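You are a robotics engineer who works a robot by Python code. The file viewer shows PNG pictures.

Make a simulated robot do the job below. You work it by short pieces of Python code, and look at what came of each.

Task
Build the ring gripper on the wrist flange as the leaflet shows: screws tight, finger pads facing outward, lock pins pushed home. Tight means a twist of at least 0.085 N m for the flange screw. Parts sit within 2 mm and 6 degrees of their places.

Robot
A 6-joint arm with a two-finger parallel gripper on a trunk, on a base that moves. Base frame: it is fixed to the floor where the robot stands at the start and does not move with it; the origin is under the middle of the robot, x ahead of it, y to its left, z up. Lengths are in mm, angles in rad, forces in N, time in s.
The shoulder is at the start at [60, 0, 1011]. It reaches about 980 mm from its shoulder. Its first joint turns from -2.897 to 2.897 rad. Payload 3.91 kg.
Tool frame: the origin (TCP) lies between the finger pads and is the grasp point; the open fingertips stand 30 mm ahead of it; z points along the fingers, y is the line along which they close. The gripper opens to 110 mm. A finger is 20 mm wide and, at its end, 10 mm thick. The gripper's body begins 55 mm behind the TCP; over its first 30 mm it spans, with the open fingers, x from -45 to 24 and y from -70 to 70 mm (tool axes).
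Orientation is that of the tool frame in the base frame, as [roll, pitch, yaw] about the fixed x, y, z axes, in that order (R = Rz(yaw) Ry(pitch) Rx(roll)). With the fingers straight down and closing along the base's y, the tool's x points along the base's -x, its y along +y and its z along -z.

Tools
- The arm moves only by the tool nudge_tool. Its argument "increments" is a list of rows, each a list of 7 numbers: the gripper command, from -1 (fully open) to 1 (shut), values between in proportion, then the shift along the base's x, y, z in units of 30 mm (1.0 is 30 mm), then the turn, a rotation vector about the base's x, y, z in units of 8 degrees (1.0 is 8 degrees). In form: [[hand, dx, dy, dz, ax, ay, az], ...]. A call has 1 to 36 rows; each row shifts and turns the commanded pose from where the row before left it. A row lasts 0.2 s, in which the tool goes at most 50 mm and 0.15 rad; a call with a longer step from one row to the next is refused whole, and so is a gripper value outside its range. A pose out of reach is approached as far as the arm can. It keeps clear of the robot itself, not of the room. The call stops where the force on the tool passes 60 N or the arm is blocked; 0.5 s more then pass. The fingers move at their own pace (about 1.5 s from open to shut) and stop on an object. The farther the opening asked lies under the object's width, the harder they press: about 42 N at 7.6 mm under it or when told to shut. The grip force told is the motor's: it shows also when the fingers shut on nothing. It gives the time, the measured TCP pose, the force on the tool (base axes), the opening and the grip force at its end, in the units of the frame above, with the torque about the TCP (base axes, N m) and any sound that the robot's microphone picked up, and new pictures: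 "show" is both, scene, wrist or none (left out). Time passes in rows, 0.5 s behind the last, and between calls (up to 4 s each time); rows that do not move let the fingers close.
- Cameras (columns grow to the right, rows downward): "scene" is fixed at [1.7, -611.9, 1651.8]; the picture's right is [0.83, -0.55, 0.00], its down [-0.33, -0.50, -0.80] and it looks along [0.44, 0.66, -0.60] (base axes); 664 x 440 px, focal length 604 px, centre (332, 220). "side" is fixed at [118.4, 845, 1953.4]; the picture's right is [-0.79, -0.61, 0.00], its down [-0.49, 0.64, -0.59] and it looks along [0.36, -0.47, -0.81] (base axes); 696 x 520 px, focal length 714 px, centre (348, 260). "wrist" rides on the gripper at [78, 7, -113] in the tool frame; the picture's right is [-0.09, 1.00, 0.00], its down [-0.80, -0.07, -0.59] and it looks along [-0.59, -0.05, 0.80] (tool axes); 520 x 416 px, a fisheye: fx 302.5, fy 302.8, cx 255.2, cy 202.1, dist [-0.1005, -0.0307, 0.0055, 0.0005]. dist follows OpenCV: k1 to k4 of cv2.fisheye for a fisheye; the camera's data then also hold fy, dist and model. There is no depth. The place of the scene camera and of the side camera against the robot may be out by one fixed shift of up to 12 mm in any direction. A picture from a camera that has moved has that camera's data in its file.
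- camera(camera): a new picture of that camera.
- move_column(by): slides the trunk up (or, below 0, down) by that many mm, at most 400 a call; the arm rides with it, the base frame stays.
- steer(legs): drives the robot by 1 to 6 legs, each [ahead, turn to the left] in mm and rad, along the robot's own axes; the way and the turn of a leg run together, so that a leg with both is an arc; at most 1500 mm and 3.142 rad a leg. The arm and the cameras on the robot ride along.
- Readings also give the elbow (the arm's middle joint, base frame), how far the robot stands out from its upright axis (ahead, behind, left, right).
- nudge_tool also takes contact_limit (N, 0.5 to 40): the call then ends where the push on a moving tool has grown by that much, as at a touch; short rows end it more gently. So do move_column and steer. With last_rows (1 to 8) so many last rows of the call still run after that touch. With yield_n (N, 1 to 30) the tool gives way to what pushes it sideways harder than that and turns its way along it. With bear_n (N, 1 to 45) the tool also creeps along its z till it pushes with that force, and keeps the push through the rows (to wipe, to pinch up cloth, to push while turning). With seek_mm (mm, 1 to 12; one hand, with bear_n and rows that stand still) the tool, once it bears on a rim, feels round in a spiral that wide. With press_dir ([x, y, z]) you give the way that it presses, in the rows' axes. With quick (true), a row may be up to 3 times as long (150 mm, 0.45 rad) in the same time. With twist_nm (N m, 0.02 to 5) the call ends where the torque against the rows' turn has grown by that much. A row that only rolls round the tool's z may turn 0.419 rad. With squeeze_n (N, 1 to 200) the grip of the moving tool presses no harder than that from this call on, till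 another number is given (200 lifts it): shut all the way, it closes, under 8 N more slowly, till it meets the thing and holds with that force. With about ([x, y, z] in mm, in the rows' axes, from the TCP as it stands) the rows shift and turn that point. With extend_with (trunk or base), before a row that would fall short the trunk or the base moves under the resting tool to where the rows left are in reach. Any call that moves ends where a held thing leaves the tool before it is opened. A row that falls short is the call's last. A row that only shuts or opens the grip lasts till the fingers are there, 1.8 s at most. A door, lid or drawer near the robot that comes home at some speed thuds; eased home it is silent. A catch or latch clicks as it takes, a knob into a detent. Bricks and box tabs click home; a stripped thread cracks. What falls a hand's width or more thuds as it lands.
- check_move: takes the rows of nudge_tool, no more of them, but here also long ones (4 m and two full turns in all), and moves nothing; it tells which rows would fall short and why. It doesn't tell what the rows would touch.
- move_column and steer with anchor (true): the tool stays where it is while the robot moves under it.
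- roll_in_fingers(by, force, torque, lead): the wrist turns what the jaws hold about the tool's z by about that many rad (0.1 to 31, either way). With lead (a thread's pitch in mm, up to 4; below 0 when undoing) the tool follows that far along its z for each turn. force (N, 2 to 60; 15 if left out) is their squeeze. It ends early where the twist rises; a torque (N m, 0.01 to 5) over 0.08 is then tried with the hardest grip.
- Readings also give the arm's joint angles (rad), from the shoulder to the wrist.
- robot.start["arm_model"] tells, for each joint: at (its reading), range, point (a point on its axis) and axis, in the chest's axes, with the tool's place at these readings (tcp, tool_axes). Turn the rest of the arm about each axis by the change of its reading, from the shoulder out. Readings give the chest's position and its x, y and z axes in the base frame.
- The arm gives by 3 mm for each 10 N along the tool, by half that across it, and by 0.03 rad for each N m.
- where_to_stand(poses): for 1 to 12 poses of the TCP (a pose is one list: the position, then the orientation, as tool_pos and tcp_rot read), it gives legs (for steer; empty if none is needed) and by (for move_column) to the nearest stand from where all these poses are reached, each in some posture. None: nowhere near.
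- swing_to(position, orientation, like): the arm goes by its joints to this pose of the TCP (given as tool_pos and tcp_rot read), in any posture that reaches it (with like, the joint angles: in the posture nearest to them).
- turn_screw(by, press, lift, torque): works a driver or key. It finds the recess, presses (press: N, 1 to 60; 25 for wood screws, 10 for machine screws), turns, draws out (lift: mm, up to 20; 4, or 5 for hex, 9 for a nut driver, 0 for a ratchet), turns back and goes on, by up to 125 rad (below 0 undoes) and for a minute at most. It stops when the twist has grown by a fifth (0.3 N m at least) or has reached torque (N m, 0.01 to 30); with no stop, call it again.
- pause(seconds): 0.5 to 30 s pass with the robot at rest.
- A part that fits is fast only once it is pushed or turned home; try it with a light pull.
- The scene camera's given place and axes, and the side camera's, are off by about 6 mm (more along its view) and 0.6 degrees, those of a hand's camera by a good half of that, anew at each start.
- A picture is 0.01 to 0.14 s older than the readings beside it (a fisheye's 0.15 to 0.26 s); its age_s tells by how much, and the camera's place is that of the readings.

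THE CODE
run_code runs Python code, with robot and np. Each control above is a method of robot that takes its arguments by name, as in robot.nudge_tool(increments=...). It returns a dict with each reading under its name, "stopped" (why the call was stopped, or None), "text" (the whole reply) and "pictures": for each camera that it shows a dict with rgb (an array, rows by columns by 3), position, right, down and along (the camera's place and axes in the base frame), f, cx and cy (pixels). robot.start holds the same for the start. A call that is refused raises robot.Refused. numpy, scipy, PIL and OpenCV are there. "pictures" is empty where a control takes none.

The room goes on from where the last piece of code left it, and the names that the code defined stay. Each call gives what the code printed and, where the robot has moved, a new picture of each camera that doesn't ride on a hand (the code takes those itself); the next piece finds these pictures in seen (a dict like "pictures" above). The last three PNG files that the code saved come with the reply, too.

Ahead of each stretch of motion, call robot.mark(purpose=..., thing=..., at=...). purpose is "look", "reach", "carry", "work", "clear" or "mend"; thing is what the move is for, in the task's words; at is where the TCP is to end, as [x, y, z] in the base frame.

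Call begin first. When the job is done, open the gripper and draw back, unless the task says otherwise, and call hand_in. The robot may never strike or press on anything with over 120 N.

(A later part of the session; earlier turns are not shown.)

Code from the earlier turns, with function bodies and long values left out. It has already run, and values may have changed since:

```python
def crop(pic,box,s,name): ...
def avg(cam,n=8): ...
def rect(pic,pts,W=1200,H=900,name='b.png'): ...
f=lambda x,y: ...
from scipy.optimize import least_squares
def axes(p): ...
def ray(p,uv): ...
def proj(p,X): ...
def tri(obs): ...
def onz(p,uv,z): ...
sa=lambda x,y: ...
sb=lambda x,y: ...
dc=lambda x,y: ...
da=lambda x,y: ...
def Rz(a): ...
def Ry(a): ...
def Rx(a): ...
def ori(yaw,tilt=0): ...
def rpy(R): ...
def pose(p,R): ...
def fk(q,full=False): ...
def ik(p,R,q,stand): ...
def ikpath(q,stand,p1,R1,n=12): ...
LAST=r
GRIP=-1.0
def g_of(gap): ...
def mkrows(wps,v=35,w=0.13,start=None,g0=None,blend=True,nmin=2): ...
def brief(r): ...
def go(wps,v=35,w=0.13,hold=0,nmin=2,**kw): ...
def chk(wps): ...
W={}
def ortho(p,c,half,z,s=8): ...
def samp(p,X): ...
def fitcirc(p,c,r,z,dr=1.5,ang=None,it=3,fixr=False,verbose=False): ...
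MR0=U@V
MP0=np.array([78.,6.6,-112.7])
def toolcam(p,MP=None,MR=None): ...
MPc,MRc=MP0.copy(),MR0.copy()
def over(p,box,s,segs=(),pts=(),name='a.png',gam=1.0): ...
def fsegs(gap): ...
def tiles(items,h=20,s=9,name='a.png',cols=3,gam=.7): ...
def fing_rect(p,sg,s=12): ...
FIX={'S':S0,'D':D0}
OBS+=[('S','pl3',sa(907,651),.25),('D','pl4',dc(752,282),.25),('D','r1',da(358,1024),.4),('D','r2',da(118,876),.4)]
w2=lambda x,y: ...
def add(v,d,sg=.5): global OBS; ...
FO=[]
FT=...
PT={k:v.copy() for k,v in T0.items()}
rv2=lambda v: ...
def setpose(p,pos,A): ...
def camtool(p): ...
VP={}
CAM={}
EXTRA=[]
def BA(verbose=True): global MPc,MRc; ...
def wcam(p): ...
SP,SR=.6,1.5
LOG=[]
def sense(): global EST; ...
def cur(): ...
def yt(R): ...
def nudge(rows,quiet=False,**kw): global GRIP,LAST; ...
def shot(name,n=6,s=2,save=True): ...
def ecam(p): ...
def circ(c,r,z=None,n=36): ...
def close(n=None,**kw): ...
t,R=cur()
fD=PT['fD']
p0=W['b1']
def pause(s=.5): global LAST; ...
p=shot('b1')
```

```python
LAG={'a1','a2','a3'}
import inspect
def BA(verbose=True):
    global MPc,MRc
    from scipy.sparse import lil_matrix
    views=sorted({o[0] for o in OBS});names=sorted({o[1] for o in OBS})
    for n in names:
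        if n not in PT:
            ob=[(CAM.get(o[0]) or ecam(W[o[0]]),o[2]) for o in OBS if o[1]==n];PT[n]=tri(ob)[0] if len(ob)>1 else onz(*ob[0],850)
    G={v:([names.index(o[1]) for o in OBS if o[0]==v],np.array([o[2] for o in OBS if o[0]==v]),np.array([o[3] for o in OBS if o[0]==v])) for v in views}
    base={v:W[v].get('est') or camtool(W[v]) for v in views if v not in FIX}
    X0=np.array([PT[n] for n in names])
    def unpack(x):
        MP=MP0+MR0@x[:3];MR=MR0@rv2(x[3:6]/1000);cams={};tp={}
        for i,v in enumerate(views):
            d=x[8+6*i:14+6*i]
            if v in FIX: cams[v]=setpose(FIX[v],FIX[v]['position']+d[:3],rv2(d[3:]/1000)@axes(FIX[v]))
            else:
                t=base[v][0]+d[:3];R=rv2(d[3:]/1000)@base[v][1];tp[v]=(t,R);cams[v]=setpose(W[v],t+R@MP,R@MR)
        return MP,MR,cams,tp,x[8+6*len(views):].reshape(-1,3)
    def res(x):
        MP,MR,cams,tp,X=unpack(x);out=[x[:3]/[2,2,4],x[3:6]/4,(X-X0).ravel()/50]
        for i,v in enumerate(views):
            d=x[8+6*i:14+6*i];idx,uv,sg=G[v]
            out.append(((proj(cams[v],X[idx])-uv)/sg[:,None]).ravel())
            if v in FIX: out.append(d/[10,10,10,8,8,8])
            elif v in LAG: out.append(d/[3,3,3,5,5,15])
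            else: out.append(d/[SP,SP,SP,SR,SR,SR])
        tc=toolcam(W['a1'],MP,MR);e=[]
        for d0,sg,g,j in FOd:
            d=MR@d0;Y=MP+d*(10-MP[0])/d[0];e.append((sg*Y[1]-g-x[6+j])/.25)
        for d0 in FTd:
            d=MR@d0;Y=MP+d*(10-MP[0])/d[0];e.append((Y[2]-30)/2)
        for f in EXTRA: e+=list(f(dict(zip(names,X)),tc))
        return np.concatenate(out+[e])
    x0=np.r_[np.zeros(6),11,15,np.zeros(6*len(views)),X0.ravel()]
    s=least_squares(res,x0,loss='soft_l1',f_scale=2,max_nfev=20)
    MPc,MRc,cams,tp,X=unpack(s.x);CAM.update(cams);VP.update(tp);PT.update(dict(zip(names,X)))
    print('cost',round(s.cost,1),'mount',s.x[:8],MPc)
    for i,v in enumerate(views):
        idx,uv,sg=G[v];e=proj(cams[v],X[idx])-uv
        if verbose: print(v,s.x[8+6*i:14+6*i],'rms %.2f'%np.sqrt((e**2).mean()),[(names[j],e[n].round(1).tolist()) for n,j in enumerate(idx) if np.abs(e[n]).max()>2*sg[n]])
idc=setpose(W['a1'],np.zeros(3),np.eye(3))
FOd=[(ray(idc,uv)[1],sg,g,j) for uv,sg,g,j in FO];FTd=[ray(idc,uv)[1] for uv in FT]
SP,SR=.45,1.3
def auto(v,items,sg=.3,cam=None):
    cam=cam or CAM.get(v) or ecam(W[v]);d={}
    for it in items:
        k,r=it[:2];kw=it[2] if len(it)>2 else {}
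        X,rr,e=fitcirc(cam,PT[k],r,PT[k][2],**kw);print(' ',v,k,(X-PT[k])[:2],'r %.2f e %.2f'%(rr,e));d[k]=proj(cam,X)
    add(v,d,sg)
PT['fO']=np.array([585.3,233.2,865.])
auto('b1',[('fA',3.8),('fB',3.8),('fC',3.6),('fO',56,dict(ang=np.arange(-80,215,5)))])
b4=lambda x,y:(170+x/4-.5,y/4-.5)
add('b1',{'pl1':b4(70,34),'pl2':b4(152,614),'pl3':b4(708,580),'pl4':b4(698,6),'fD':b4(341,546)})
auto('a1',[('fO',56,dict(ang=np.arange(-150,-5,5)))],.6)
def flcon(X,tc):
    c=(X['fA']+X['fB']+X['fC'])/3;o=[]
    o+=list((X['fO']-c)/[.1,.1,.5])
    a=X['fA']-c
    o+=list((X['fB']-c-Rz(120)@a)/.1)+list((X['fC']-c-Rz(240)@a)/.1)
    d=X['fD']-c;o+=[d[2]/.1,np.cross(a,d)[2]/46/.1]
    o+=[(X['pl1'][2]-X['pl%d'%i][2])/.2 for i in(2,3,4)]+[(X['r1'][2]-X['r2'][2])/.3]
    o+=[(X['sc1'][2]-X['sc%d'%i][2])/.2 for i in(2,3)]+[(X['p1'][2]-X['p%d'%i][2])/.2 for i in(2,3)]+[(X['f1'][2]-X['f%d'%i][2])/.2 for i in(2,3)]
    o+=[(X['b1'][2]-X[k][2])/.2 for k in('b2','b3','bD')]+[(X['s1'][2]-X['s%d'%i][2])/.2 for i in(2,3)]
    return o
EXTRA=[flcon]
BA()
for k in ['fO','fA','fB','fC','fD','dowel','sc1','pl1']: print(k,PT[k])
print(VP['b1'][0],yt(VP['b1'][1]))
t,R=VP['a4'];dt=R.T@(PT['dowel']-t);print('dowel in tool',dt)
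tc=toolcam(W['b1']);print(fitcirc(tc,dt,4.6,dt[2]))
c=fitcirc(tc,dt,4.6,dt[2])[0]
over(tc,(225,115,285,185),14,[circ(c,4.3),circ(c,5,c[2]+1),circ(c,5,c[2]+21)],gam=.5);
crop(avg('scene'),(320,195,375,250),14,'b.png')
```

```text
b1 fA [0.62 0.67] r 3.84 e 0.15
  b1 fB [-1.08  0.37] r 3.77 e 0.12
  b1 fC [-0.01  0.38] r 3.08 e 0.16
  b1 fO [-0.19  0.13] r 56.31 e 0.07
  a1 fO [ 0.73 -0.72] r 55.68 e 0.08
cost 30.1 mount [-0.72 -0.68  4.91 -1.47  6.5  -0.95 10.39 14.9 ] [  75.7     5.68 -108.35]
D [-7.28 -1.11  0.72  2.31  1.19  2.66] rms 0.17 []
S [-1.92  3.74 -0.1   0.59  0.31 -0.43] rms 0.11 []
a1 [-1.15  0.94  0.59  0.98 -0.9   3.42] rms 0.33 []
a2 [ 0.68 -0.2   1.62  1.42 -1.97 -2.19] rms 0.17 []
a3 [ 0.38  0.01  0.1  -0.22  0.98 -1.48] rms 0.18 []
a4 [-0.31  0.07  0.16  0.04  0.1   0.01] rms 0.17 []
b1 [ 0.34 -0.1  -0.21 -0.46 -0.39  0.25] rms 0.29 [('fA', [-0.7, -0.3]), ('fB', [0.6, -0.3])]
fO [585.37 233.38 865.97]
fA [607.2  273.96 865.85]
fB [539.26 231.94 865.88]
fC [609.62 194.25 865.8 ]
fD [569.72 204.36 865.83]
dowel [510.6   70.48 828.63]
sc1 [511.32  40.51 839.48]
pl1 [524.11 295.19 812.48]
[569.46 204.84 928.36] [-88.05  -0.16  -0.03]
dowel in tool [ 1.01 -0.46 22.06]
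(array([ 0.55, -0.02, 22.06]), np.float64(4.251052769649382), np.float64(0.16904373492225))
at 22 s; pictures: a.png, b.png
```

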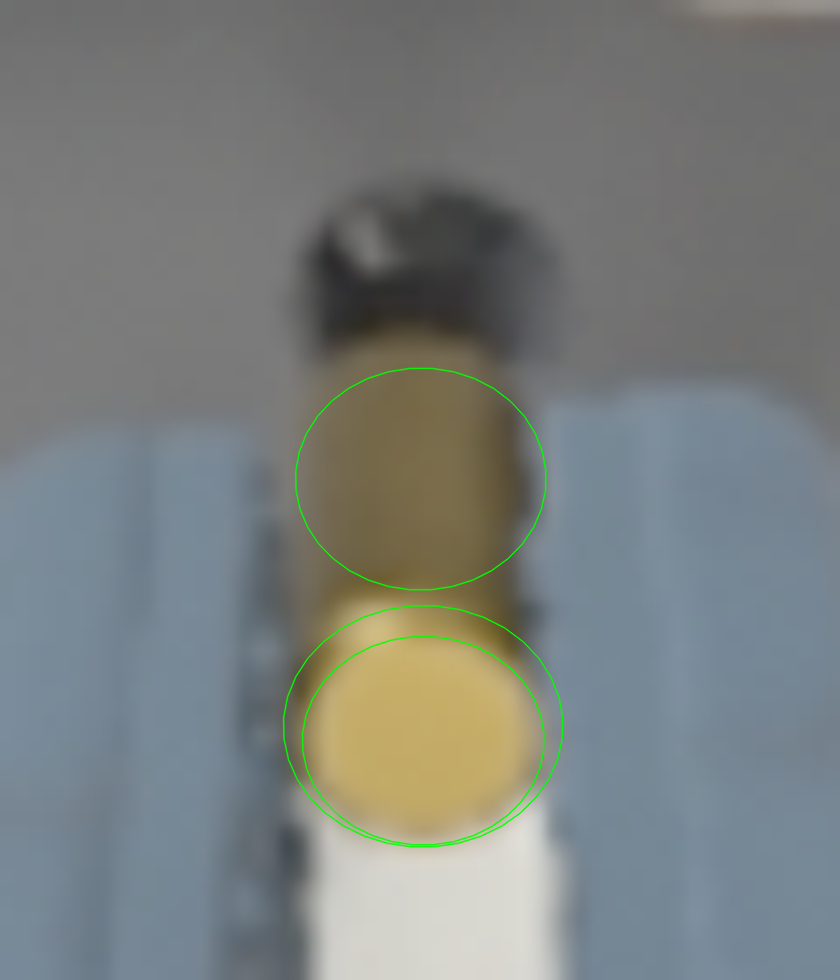

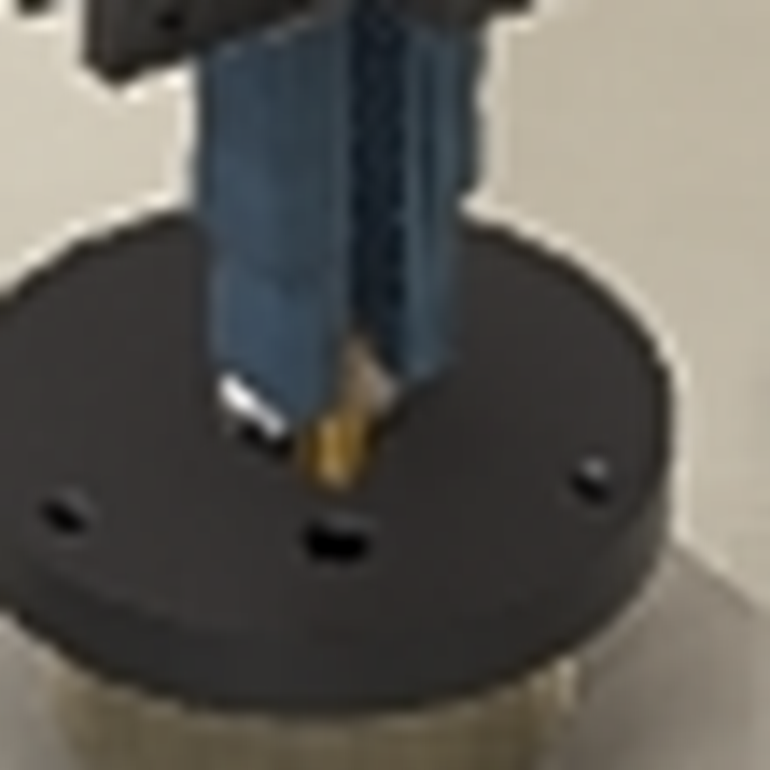

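```python
def loc(v,items,sg=.3,quiet=False):
    p=W[v];t0,R0=p['est'];cam=ecam(p)
    for rep in range(2):
        ob=[]
        for it in items:
            k,r=it[:2];kw=dict(it[2]) if len(it)>2 else {};s_=kw.pop('sg',sg)
            X,rr,e=fitcirc(cam,PT[k],r,PT[k][2],**kw);ob.append((PT[k],proj(cam,X),s_))
            if r>20:
                for a in kw.get('ang',range(0,360,6))[::10]:
                    u=np.array([np.cos(np.radians(a)),np.sin(np.radians(a)),0]);ob.append((PT[k]+r*u,proj(cam,X+rr*u),.5))
        def mk(x):
            t=t0+x[:3];R=rv2(x[3:]/1000)@R0;return t,R,setpose(p,t+R@MPc,R@MRc)
        s=least_squares(lambda x:np.concatenate([(proj(mk(x)[2],X)-uv)/s_ for X,uv,s_ in ob]+[x/[SP,SP,SP,SR,SR,SR]]),np.zeros(6),loss='soft_l1',f_scale=2)
        t,R,cam=mk(s.x)
    VP[v]=(t,R);CAM[v]=cam
    if not quiet: print('loc',t,yt(R),'d',s.x,'res',[np.round(np.linalg.norm(proj(cam,X)-uv),1).item() for X,uv,_ in ob])
    return t,R
def rel(d,R=None,g=None,**kw):
    t,R0=cur();return go([(t+np.array(d,float),R,g)],**kw)
rel([.2,-1.0,-12],v=10,hold=2)
p=shot('b2')
FL=[('fA',3.8),('fB',3.8),('fO',56.3,dict(ang=np.r_[-60:50:5,135:215:5]))]
t,R=loc('b2',FL);tip=t+R@[.6,0,47.5];print('tip',tip,tip-PT['fD'])
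over(CAM['b2'],(225,115,285,185),14,[circ(PT['fD'],5.6)],gam=.5);
```

```text
time_s: 22.8 | tool_pos: [570.5, 202.7, 916.4] | tcp_rot: [3.141, 0.003, 1.607] | contact_force: [0.3, -0.4, -0.4] | mean force: [0.16, 0.06, -0.48] | wrist_torque: [0.0, 0.01, -0.03] | finger_gap: 8.6 | grasp_force: 24.6 | joint angles: [0.852, 0.354, 0.0, 2.063, -0.005, 0.726, 1.698] | joints allow a turn about the tool's z of: [1.222, -4.712] | chest position: [95.3, 82.2, 1010.6] | stopped: None
   EST [569.82 203.25 916.72] [-88.01  -0.18  -0.04]
loc [570.08 203.67 916.46] [-87.98  -0.18  -0.03] d [ 0.26  0.42 -0.26 -0.05 -0.22  0.6 ] res [0.6, 0.6, 0.2, 0.3, 0.5, 0.7, 0.7]
tip [570.04 204.12 868.96] [ 0.32 -0.23  3.13]
at 23 s; pictures: scene, side, w.png, a.png
```

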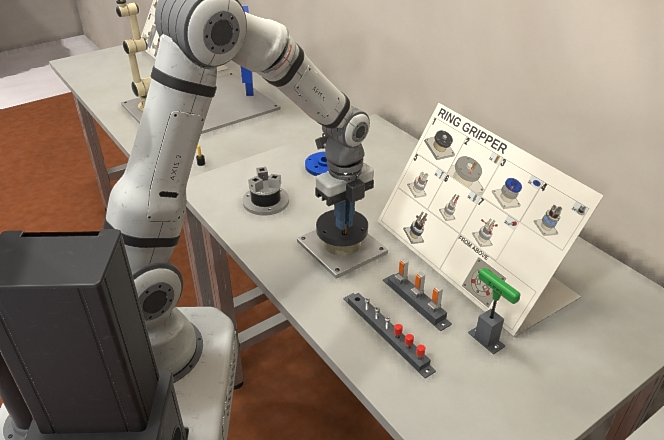

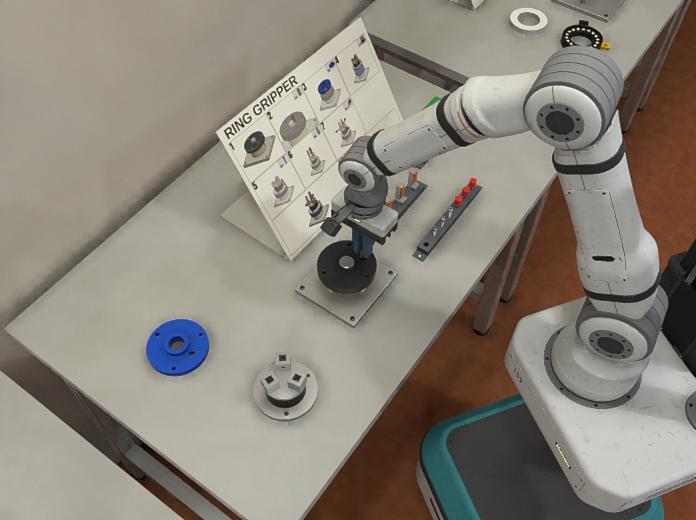

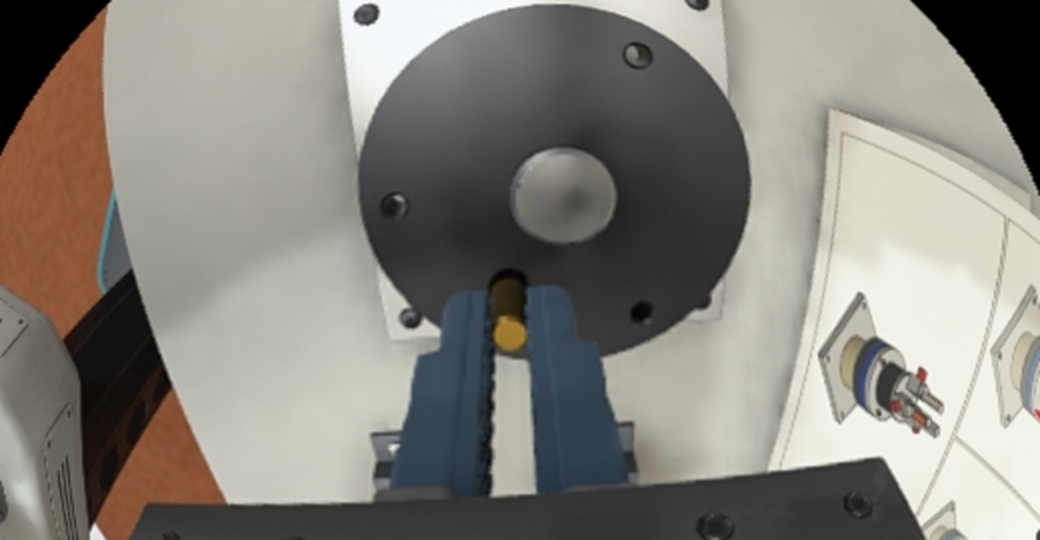

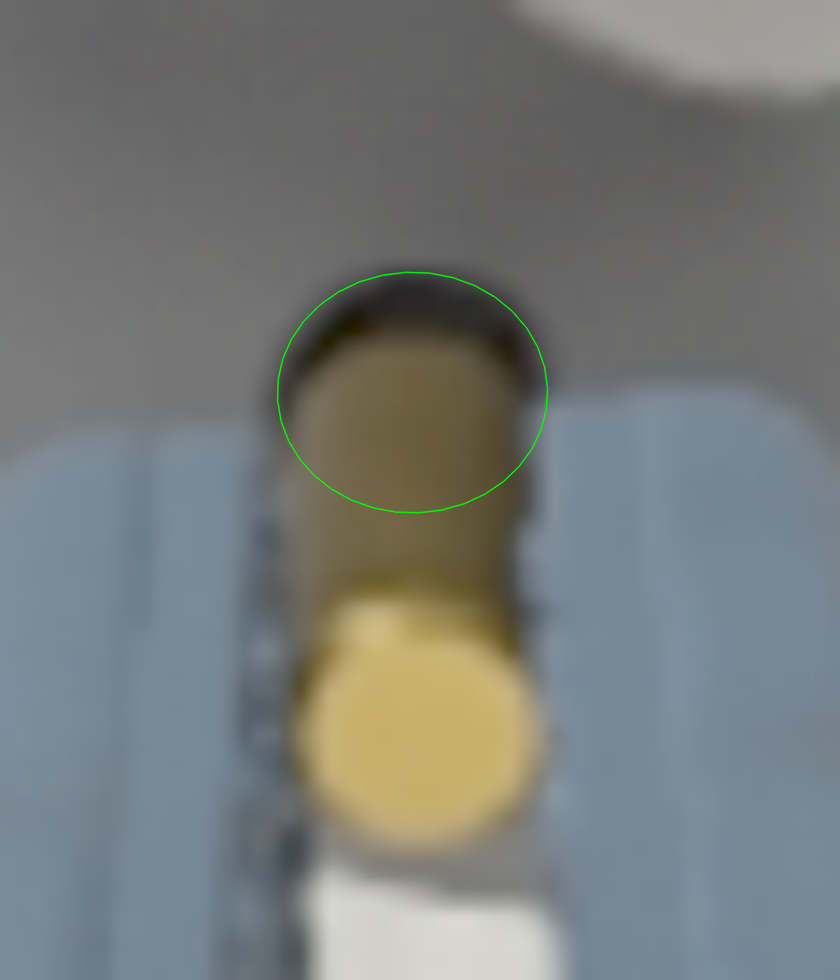

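```python
def line(d,step=2.,g=None,**kw):
    d=np.array(d,float);n=max(1,int(np.ceil(np.linalg.norm(d)/step)));g=GRIP if g is None else g
    hold=kw.pop('hold',0);first=np.array(kw.pop('first',[0,0,0]),float)
    rows=[[g]+list(map(float,(d/n+(first if i==0 else 0))/30))+[0,0,0] for i in range(n)]+[[g,0,0,0,0,0,0]]*hold
    return nudge(rows,**kw)
line([0,0,-19.5],2.,first=[-.25,.2,0],contact_limit=6,hold=2)
p=shot('b3')
over(ecam(p),(225,115,285,185),14,[circ(PT['fD'],5.6)],gam=.5);
```

```text
time_s: 25.4 | tool_pos: [570.4, 204.0, 898.7] | tcp_rot: [-3.138, -0.002, 1.606] | contact_force: [1.8, -1.3, 2.7] | mean force: [1.29, -1.9, 2.6] | wrist_torque: [-0.03, -0.08, 0.02] | finger_gap: 8.6 | grasp_force: 24.9 | joint angles: [0.852, 0.387, 0.0, 2.075, 0.0, 0.681, 1.693] | joints allow a turn about the tool's z of: [1.222, -4.712] | chest position: [96.9, 82.5, 1010.4] | stopped: None
   EST [570.08 203.69 897.99] [-88.     0.01  -0.12]
at 25 s; pictures: scene, side, w.png, a.png
```

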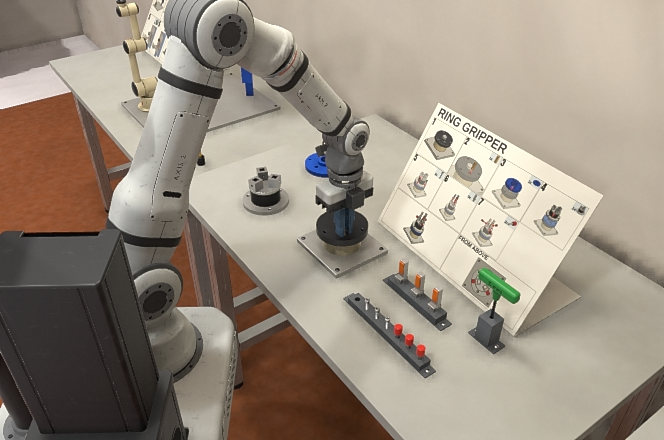

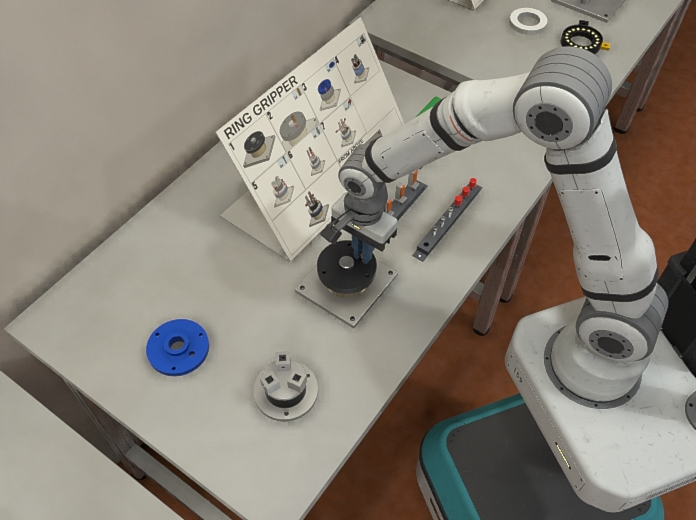

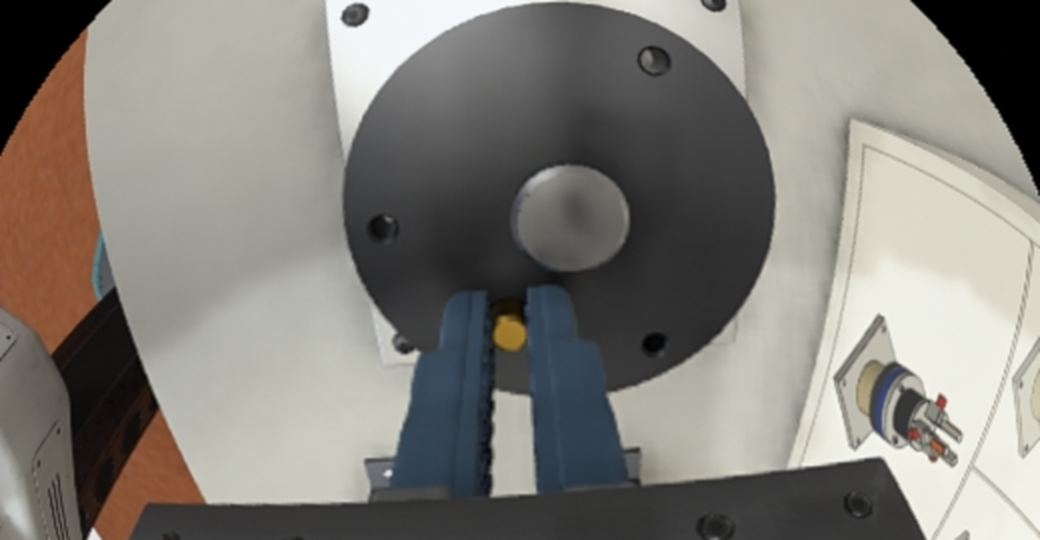

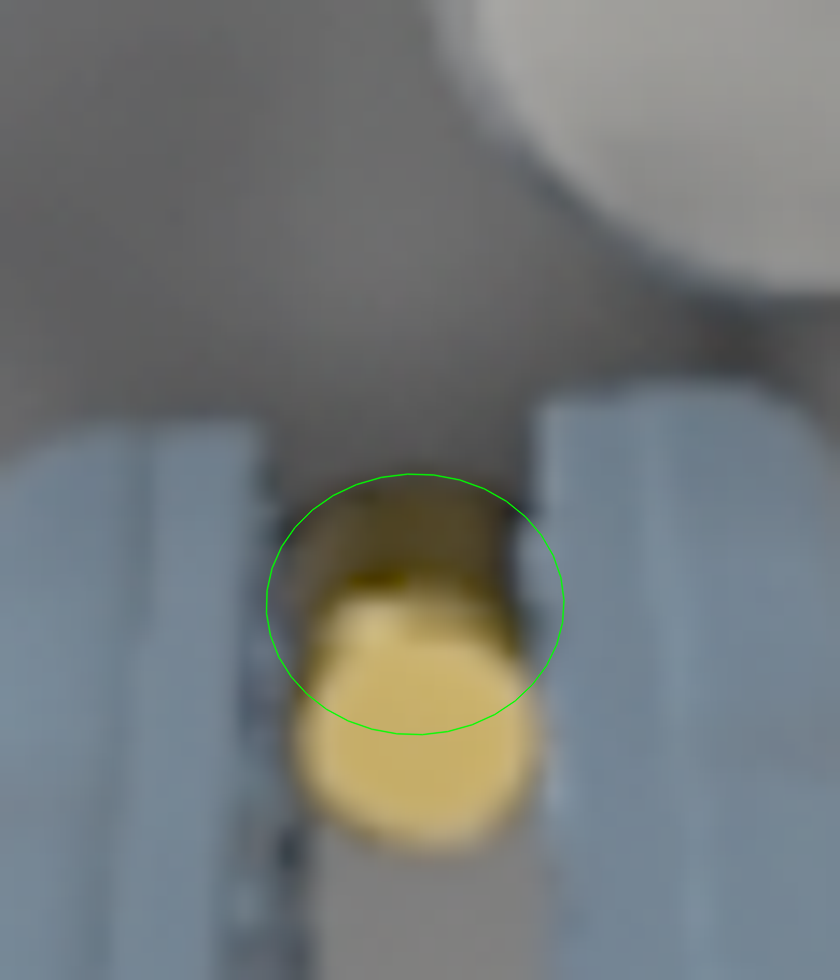

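```python
robot.mark(purpose='work',thing='dowel pin',at=[570,203.7,896.5])
line([0,0,-4],1.,contact_limit=14,hold=3)
p=shot('b4')
t,R=loc('b4',FL)
tc=toolcam(W['b4']);print(fitcirc(tc,dt,4.6,dt[2]))
over(CAM['b4'],(225,115,285,185),14,[circ(PT['fD'],5.6),circ(PT['fD'],4.3,PT['fD'][2]+10)],gam=.5);
```

```text
time_s: 27.0 | tool_pos: [570.6, 203.8, 898.2] | tcp_rot: [-3.138, -0.003, 1.606] | contact_force: [-0.3, -0.8, 13.2] | mean force: [-0.66, -0.75, 12.01] | wrist_torque: [-0.02, 0.02, 0.01] | finger_gap: 8.6 | grasp_force: 24.5 | joint angles: [0.853, 0.391, 0.0, 2.072, 0.003, 0.681, 1.689] | joints allow a turn about the tool's z of: [1.222, -4.712] | chest position: [95.9, 82.6, 1011.6] | stopped: None
   EST [570.4  203.54 897.66] [-87.99   0.1   -0.16]
loc [570.07 203.94 897.72] [-87.98   0.09  -0.15] d [-0.32  0.4   0.06 -0.07 -0.22  0.04] res [0.7, 0.4, 0.1, 0.4, 0.5, 0.6, 0.6]
(array([ 0.62, -0.19, 22.06]), np.float64(4.146792570482853), np.float64(0.12046928838227323))
at 27 s; pictures: scene, side, w.png, a.png
```

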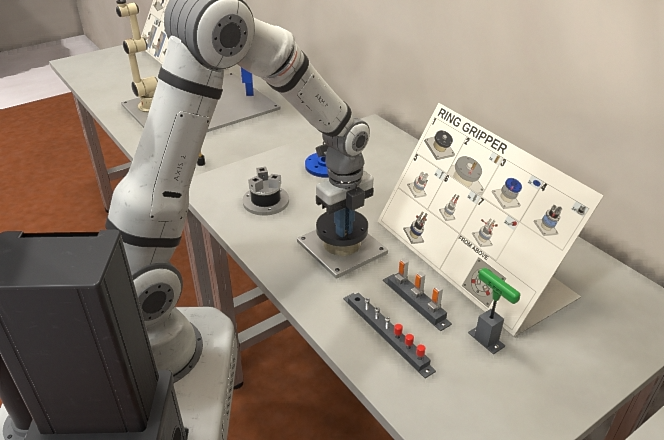

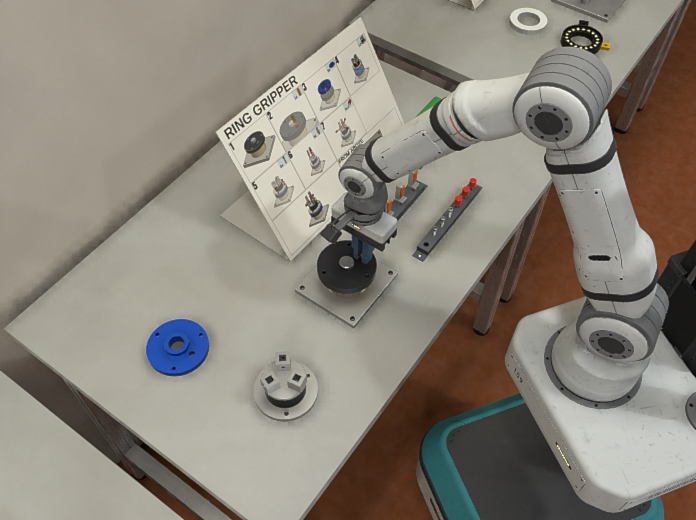

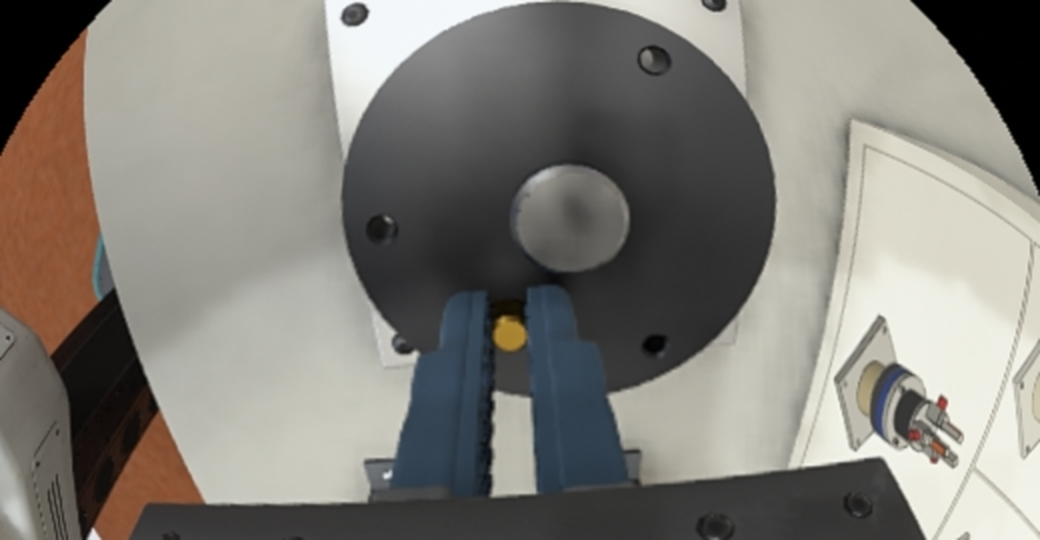

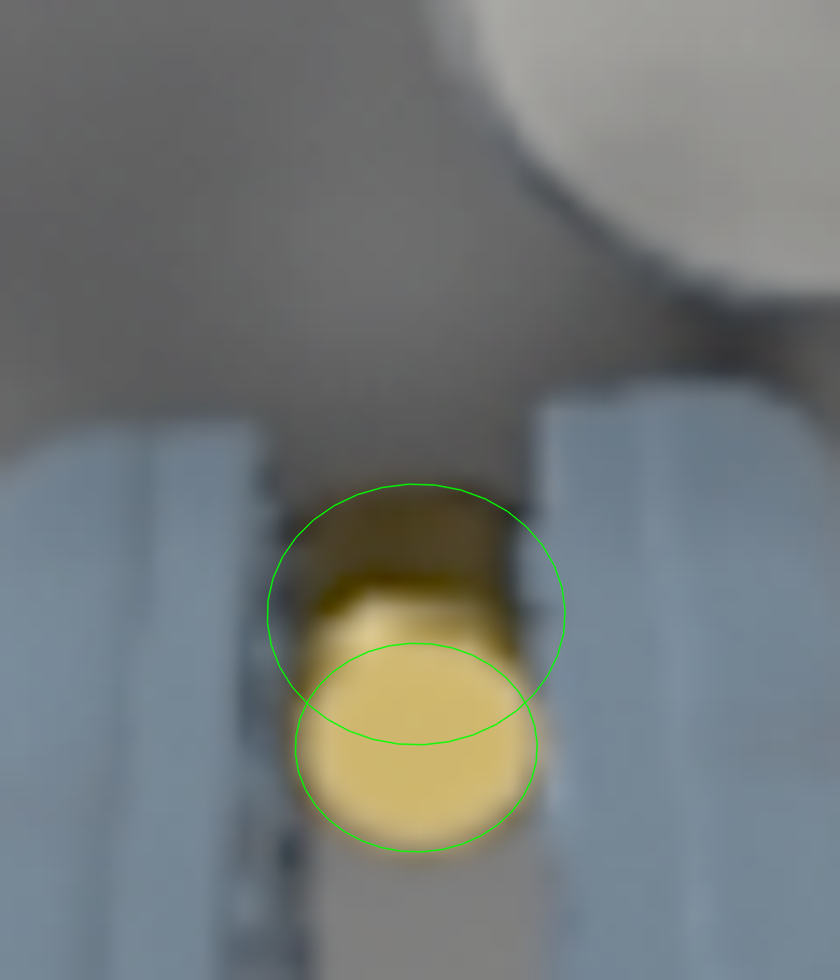

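```python
line([0,0,5.5],1.4,hold=3)
```

```text
time_s: 28.5 | tool_pos: [570.3, 204.0, 898.8] | tcp_rot: [-3.138, -0.002, 1.604] | contact_force: [2.1, -2.6, -1.2] | mean force: [1.66, -1.94, -1.5] | wrist_torque: [-0.05, -0.03, -0.03] | finger_gap: 8.6 | grasp_force: 24.4 | joint angles: [0.852, 0.387, 0.0, 2.075, -0.002, 0.681, 1.695] | joints allow a turn about the tool's z of: [1.222, -4.712] | chest position: [96.4, 83.5, 1012.1] | stopped: None
   EST [570.01 203.64 898.4 ] [-88.05  -0.03  -0.14]
at 29 s; pictures: scene, side
```

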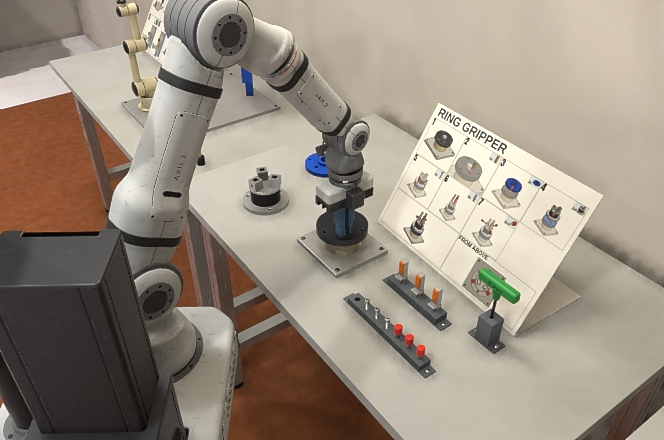

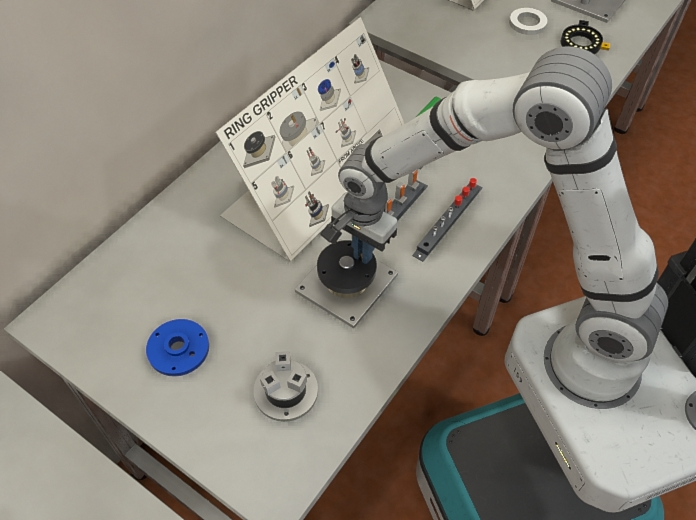

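```python
line([0,0,1.3],1.4,hold=3)
```

```text
time_s: 29.4 | tool_pos: [569.3, 203.5, 899.4] | tcp_rot: [-3.138, -0.002, 1.604] | contact_force: [1.7, -1.0, -1.4] | mean force: [2.14, -2.24, -1.58] | wrist_torque: [-0.05, -0.09, -0.01] | finger_gap: 8.6 | grasp_force: 24.6 | joint angles: [0.852, 0.384, 0.0, 2.075, -0.002, 0.684, 1.695] | joints allow a turn about the tool's z of: [1.222, -4.712] | chest position: [96.4, 83.5, 1012.1] | stopped: None
   EST [570.3  204.21 899.77] [-88.1   -0.    -0.13]
at 29 s; pictures: scene, side
```

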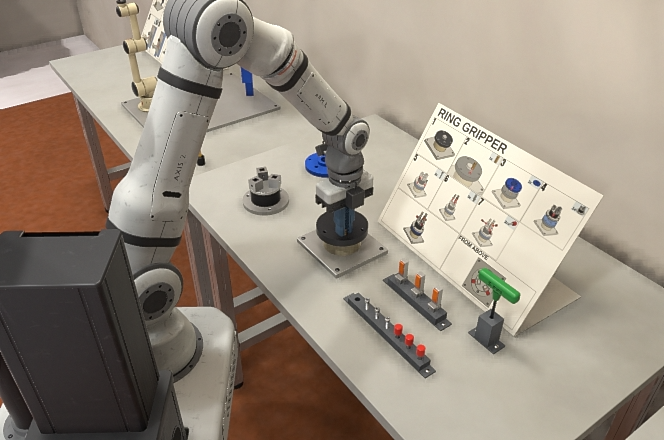

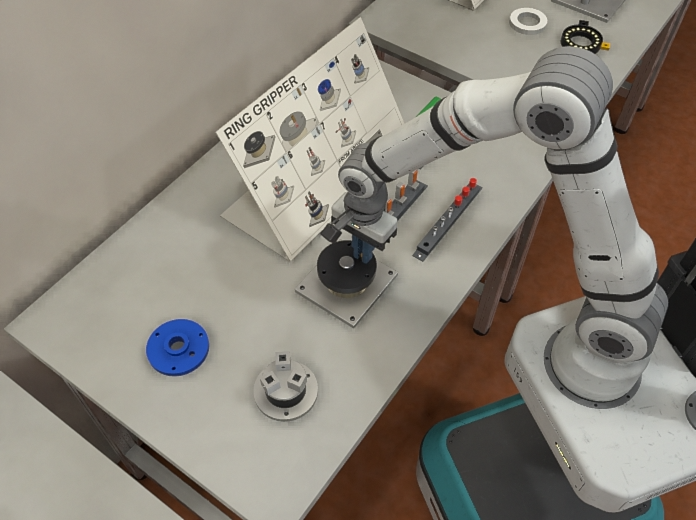

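```python
line([0,0,-11.5],1.5,first=[.3,-.3,0],contact_limit=32,hold=3,squeeze_n=200)
p=shot('b5')
t,R=loc('b5',FL)
tc=toolcam(W['b5']);print(fitcirc(tc,dt,4.6,dt[2]))
over(CAM['b5'],(225,115,285,185),14,[circ(PT['fD'],5.6),circ(PT['fD'],4.3,PT['fD'][2]+10)],gam=.5);
```

```text
time_s: 31.8 | tool_pos: [569.5, 204.1, 897.0] | tcp_rot: [3.141, 0.0, 1.605] | contact_force: [-1.9, -0.1, 21.3] | mean force: [-1.29, -0.48, 21.73] | wrist_torque: [-0.01, 0.06, -0.01] | finger_gap: 8.5 | grasp_force: 42.3 | joint angles: [0.852, 0.393, 0.0, 2.073, 0.0, 0.675, 1.695] | joints allow a turn about the tool's z of: [1.222, -4.712] | chest position: [94.3, 83.4, 1011.9] | stopped: None
   EST [569.49 203.63 897.46] [-88.11  -0.     0.04]
loc [569.96 203.88 897.35] [-88.05  -0.     0.04] d [ 0.47  0.25 -0.11 -0.05 -0.02  1.06] res [0.1, 1.0, 0.3, 0.1, 0.3, 0.5, 0.6]
(array([ 0.24, -0.18, 22.06]), np.float64(4.146910677190525), np.float64(0.13781242788050607))
at 32 s; pictures: scene, side, w.png, a.png
```

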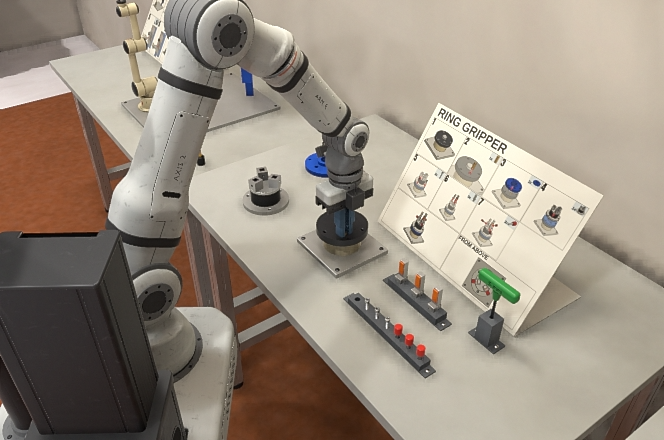

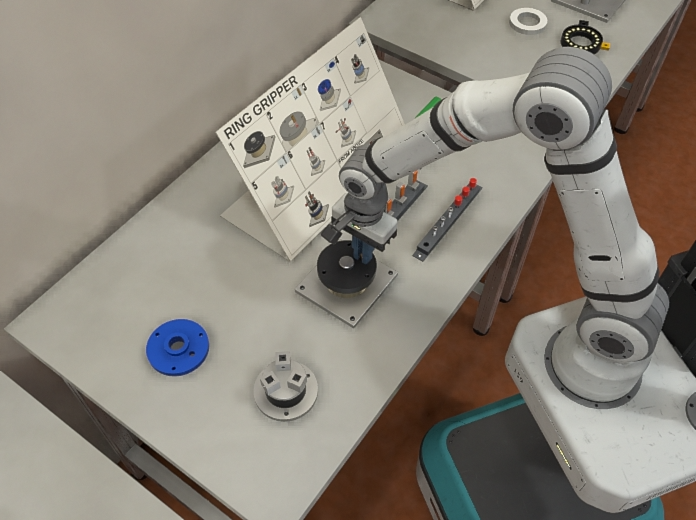

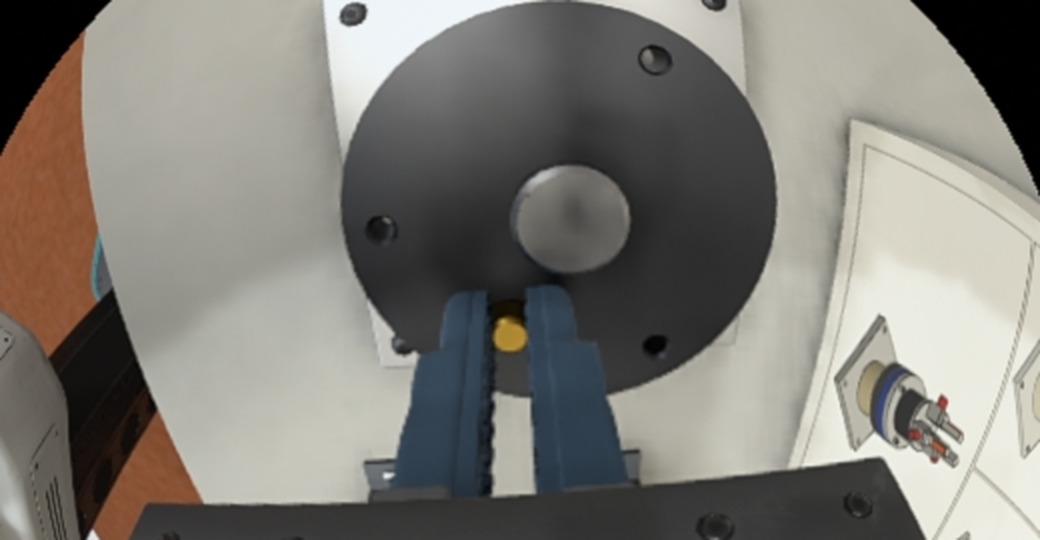

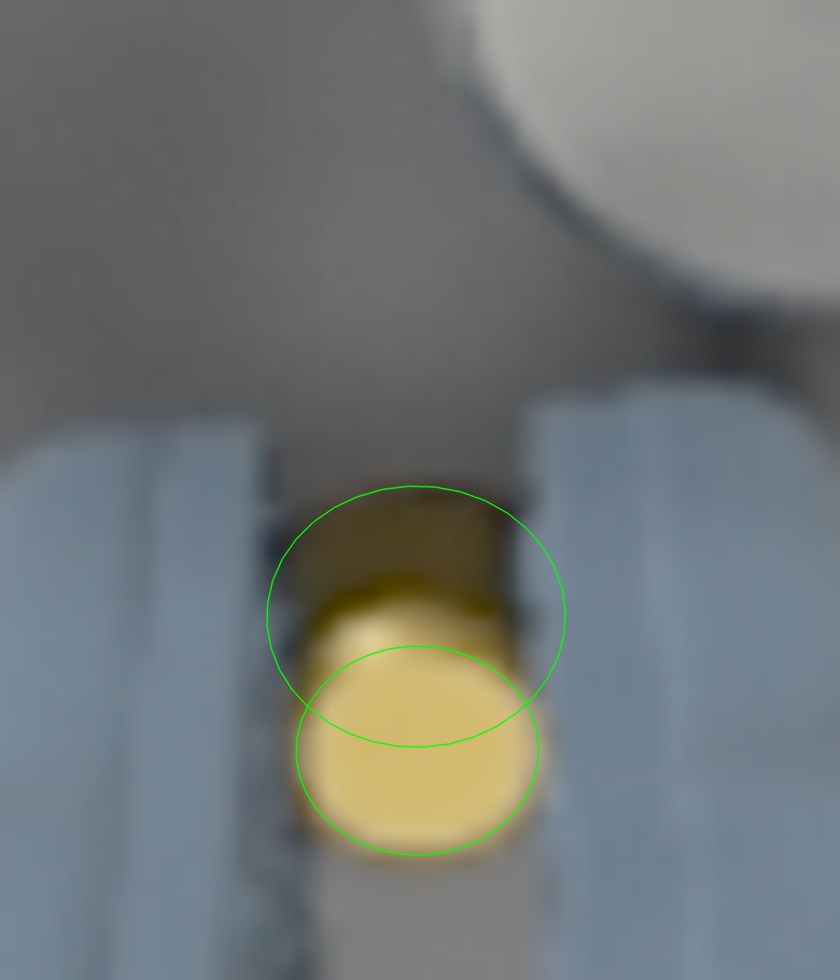

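```python
line([0,0,8.4],2.1,hold=3)
p=shot('b6',save=False);t,R=loc('b6',FL)
```

```text
time_s: 33.3 | tool_pos: [569.5, 204.3, 897.3] | tcp_rot: [-3.14, 0.002, 1.604] | contact_force: [-0.2, -0.8, 0.4] | mean force: [0.76, -0.69, 0.3] | wrist_torque: [-0.03, 0.02, -0.02] | finger_gap: 8.5 | grasp_force: 41.9 | joint angles: [0.852, 0.389, 0.0, 2.075, -0.002, 0.679, 1.695] | joints allow a turn about the tool's z of: [1.222, -4.712] | chest position: [96.0, 82.4, 1009.7] | stopped: None
   EST [569.09 203.74 896.47] [-88.08  -0.08  -0.1 ]
loc [569.74 203.97 897.02] [-88.09  -0.08  -0.07] d [ 0.65  0.23  0.55 -0.05 -0.56 -0.06] res [0.5, 0.2, 0.1, 0.6, 0.7, 0.7, 0.6]
at 33 s; pictures: scene, side
```

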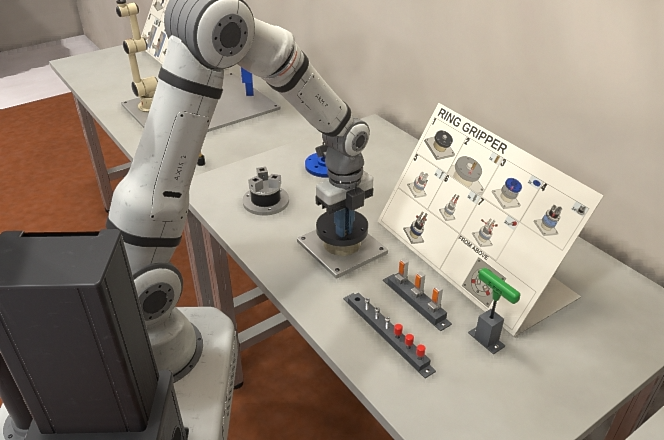

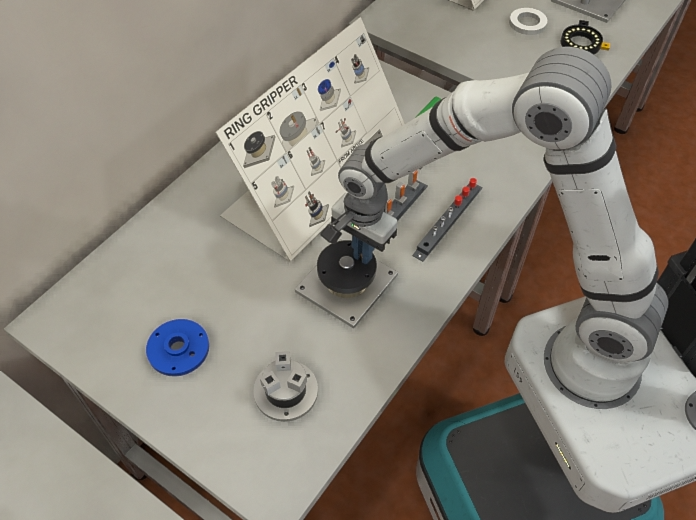

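```python
line([0,0,1.6],1.6,hold=3)
p=shot('b7',save=False);t,R=loc('b7',FL)
```

```text
time_s: 34.2 | tool_pos: [570.6, 204.0, 899.1] | tcp_rot: [-3.14, 0.0, 1.604] | contact_force: [0.5, -0.7, 0.8] | mean force: [-0.21, -0.09, -0.17] | wrist_torque: [0.02, -0.03, 0.02] | finger_gap: 8.5 | grasp_force: 41.5 | joint angles: [0.852, 0.387, 0.0, 2.075, -0.002, 0.681, 1.695] | joints allow a turn about the tool's z of: [1.222, -4.712] | chest position: [96.0, 82.4, 1009.7] | stopped: None
   EST [570.13 203.56 898.28] [-88.07   0.    -0.1 ]
loc [569.86 203.85 898.52] [-87.98   0.    -0.12] d [-0.27  0.29  0.24  0.03  0.26  1.56] res [0.5, 0.7, 0.4, 0.3, 0.5, 0.6, 0.4]
at 34 s; pictures: scene, side
```

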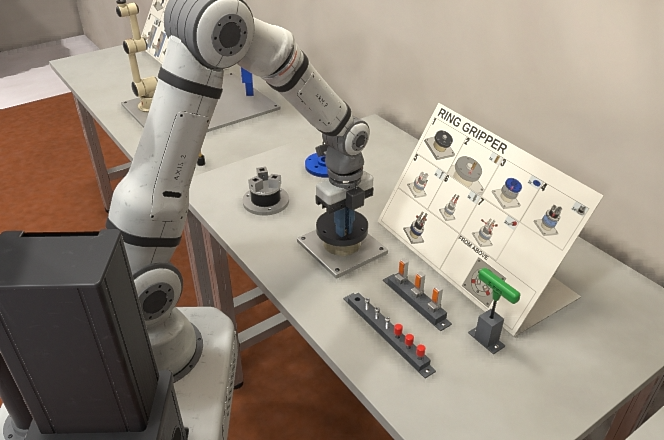

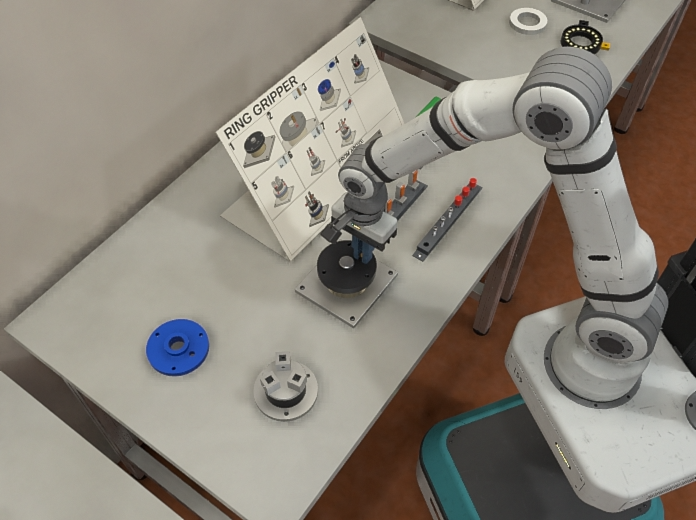

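```python
auto('b4',[('fA',3.8),('fB',3.8),('fC',3.6),('fO',56.3,dict(ang=np.r_[-90:215:5]))])
robot.mark(purpose='clear',thing='dowel pin',at=[570,204,925])
nudge([[1,0,0,-1.7/30,0,0,0],[g_of(17),0,0,0,0,0,0]])
robot.mark(purpose='reach',thing='blue adapter plate',at=[741,532,844])
t,R=cur()
go([(t+[0,0,25],None,g_of(17)),([600,270,940],ori(-68),g_of(58)),([720,490,915],ori(0),None),([741,531.8,880],ori(7),None)],hold=2)
p=shot('c1')
PT['bO']=(PT['b1']+PT['b2']+PT['b3'])/3
over(ecam(p),(140,20,380,240),4,[circ(PT['bD'],5.5),circ(PT['b1'],3.5),circ(PT['b2'],3.5),circ(PT['b3'],3.5),circ(PT['bC'],14.5),circ(PT['bC'],22),circ(PT['bO'],56)],gam=.8);
```

```text
b4 fA [0.22 0.28] r 3.75 e 0.10
  b4 fB [-0.06 -0.21] r 4.14 e 0.12
  b4 fC [-0.28  0.55] r 3.00 e 0.14
  b4 fO [-0.01 -0.05] r 55.97 e 0.07
time_s: 34.9 | tool_pos: [570.0, 204.8, 896.7] | tcp_rot: [-3.14, 0.002, 1.604] | contact_force: [0.4, -0.3, 0.2] | wrist_torque: [0.02, 0.01, 0.01] | finger_gap: 17.6 | grasp_force: 0.0 | joint angles: [0.852, 0.391, 0.0, 2.075, -0.002, 0.677, 1.695] | joints allow a turn about the tool's z of: [1.222, -4.712] | chest position: [96.0, 82.4, 1009.7] | stopped: None
   EST [569.82 203.8  896.68] [-88.02  -0.09  -0.11]
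time_s: 38.8 | tool_pos: [741.7, 532.6, 879.0] | tcp_rot: [3.139, -0.002, -3.02] | contact_force: [0.1, 0.1, 0.0] | mean force: [0.22, 0.35, 0.2] | wrist_torque: [-0.03, 0.0, -0.02] | finger_gap: 57.4 | grasp_force: 0.0 | joint angles: [0.435, 1.073, 0.0, 0.827, 0.003, 1.241, 0.452] | joints allow a turn about the tool's z of: [2.443, -3.316] | chest position: [96.1, 82.6, 1009.7] | stopped: None
   EST [741.34 532.39 878.89] [6.98 0.07 0.13]
at 39 s; pictures: scene, side, w.png, a.png
```

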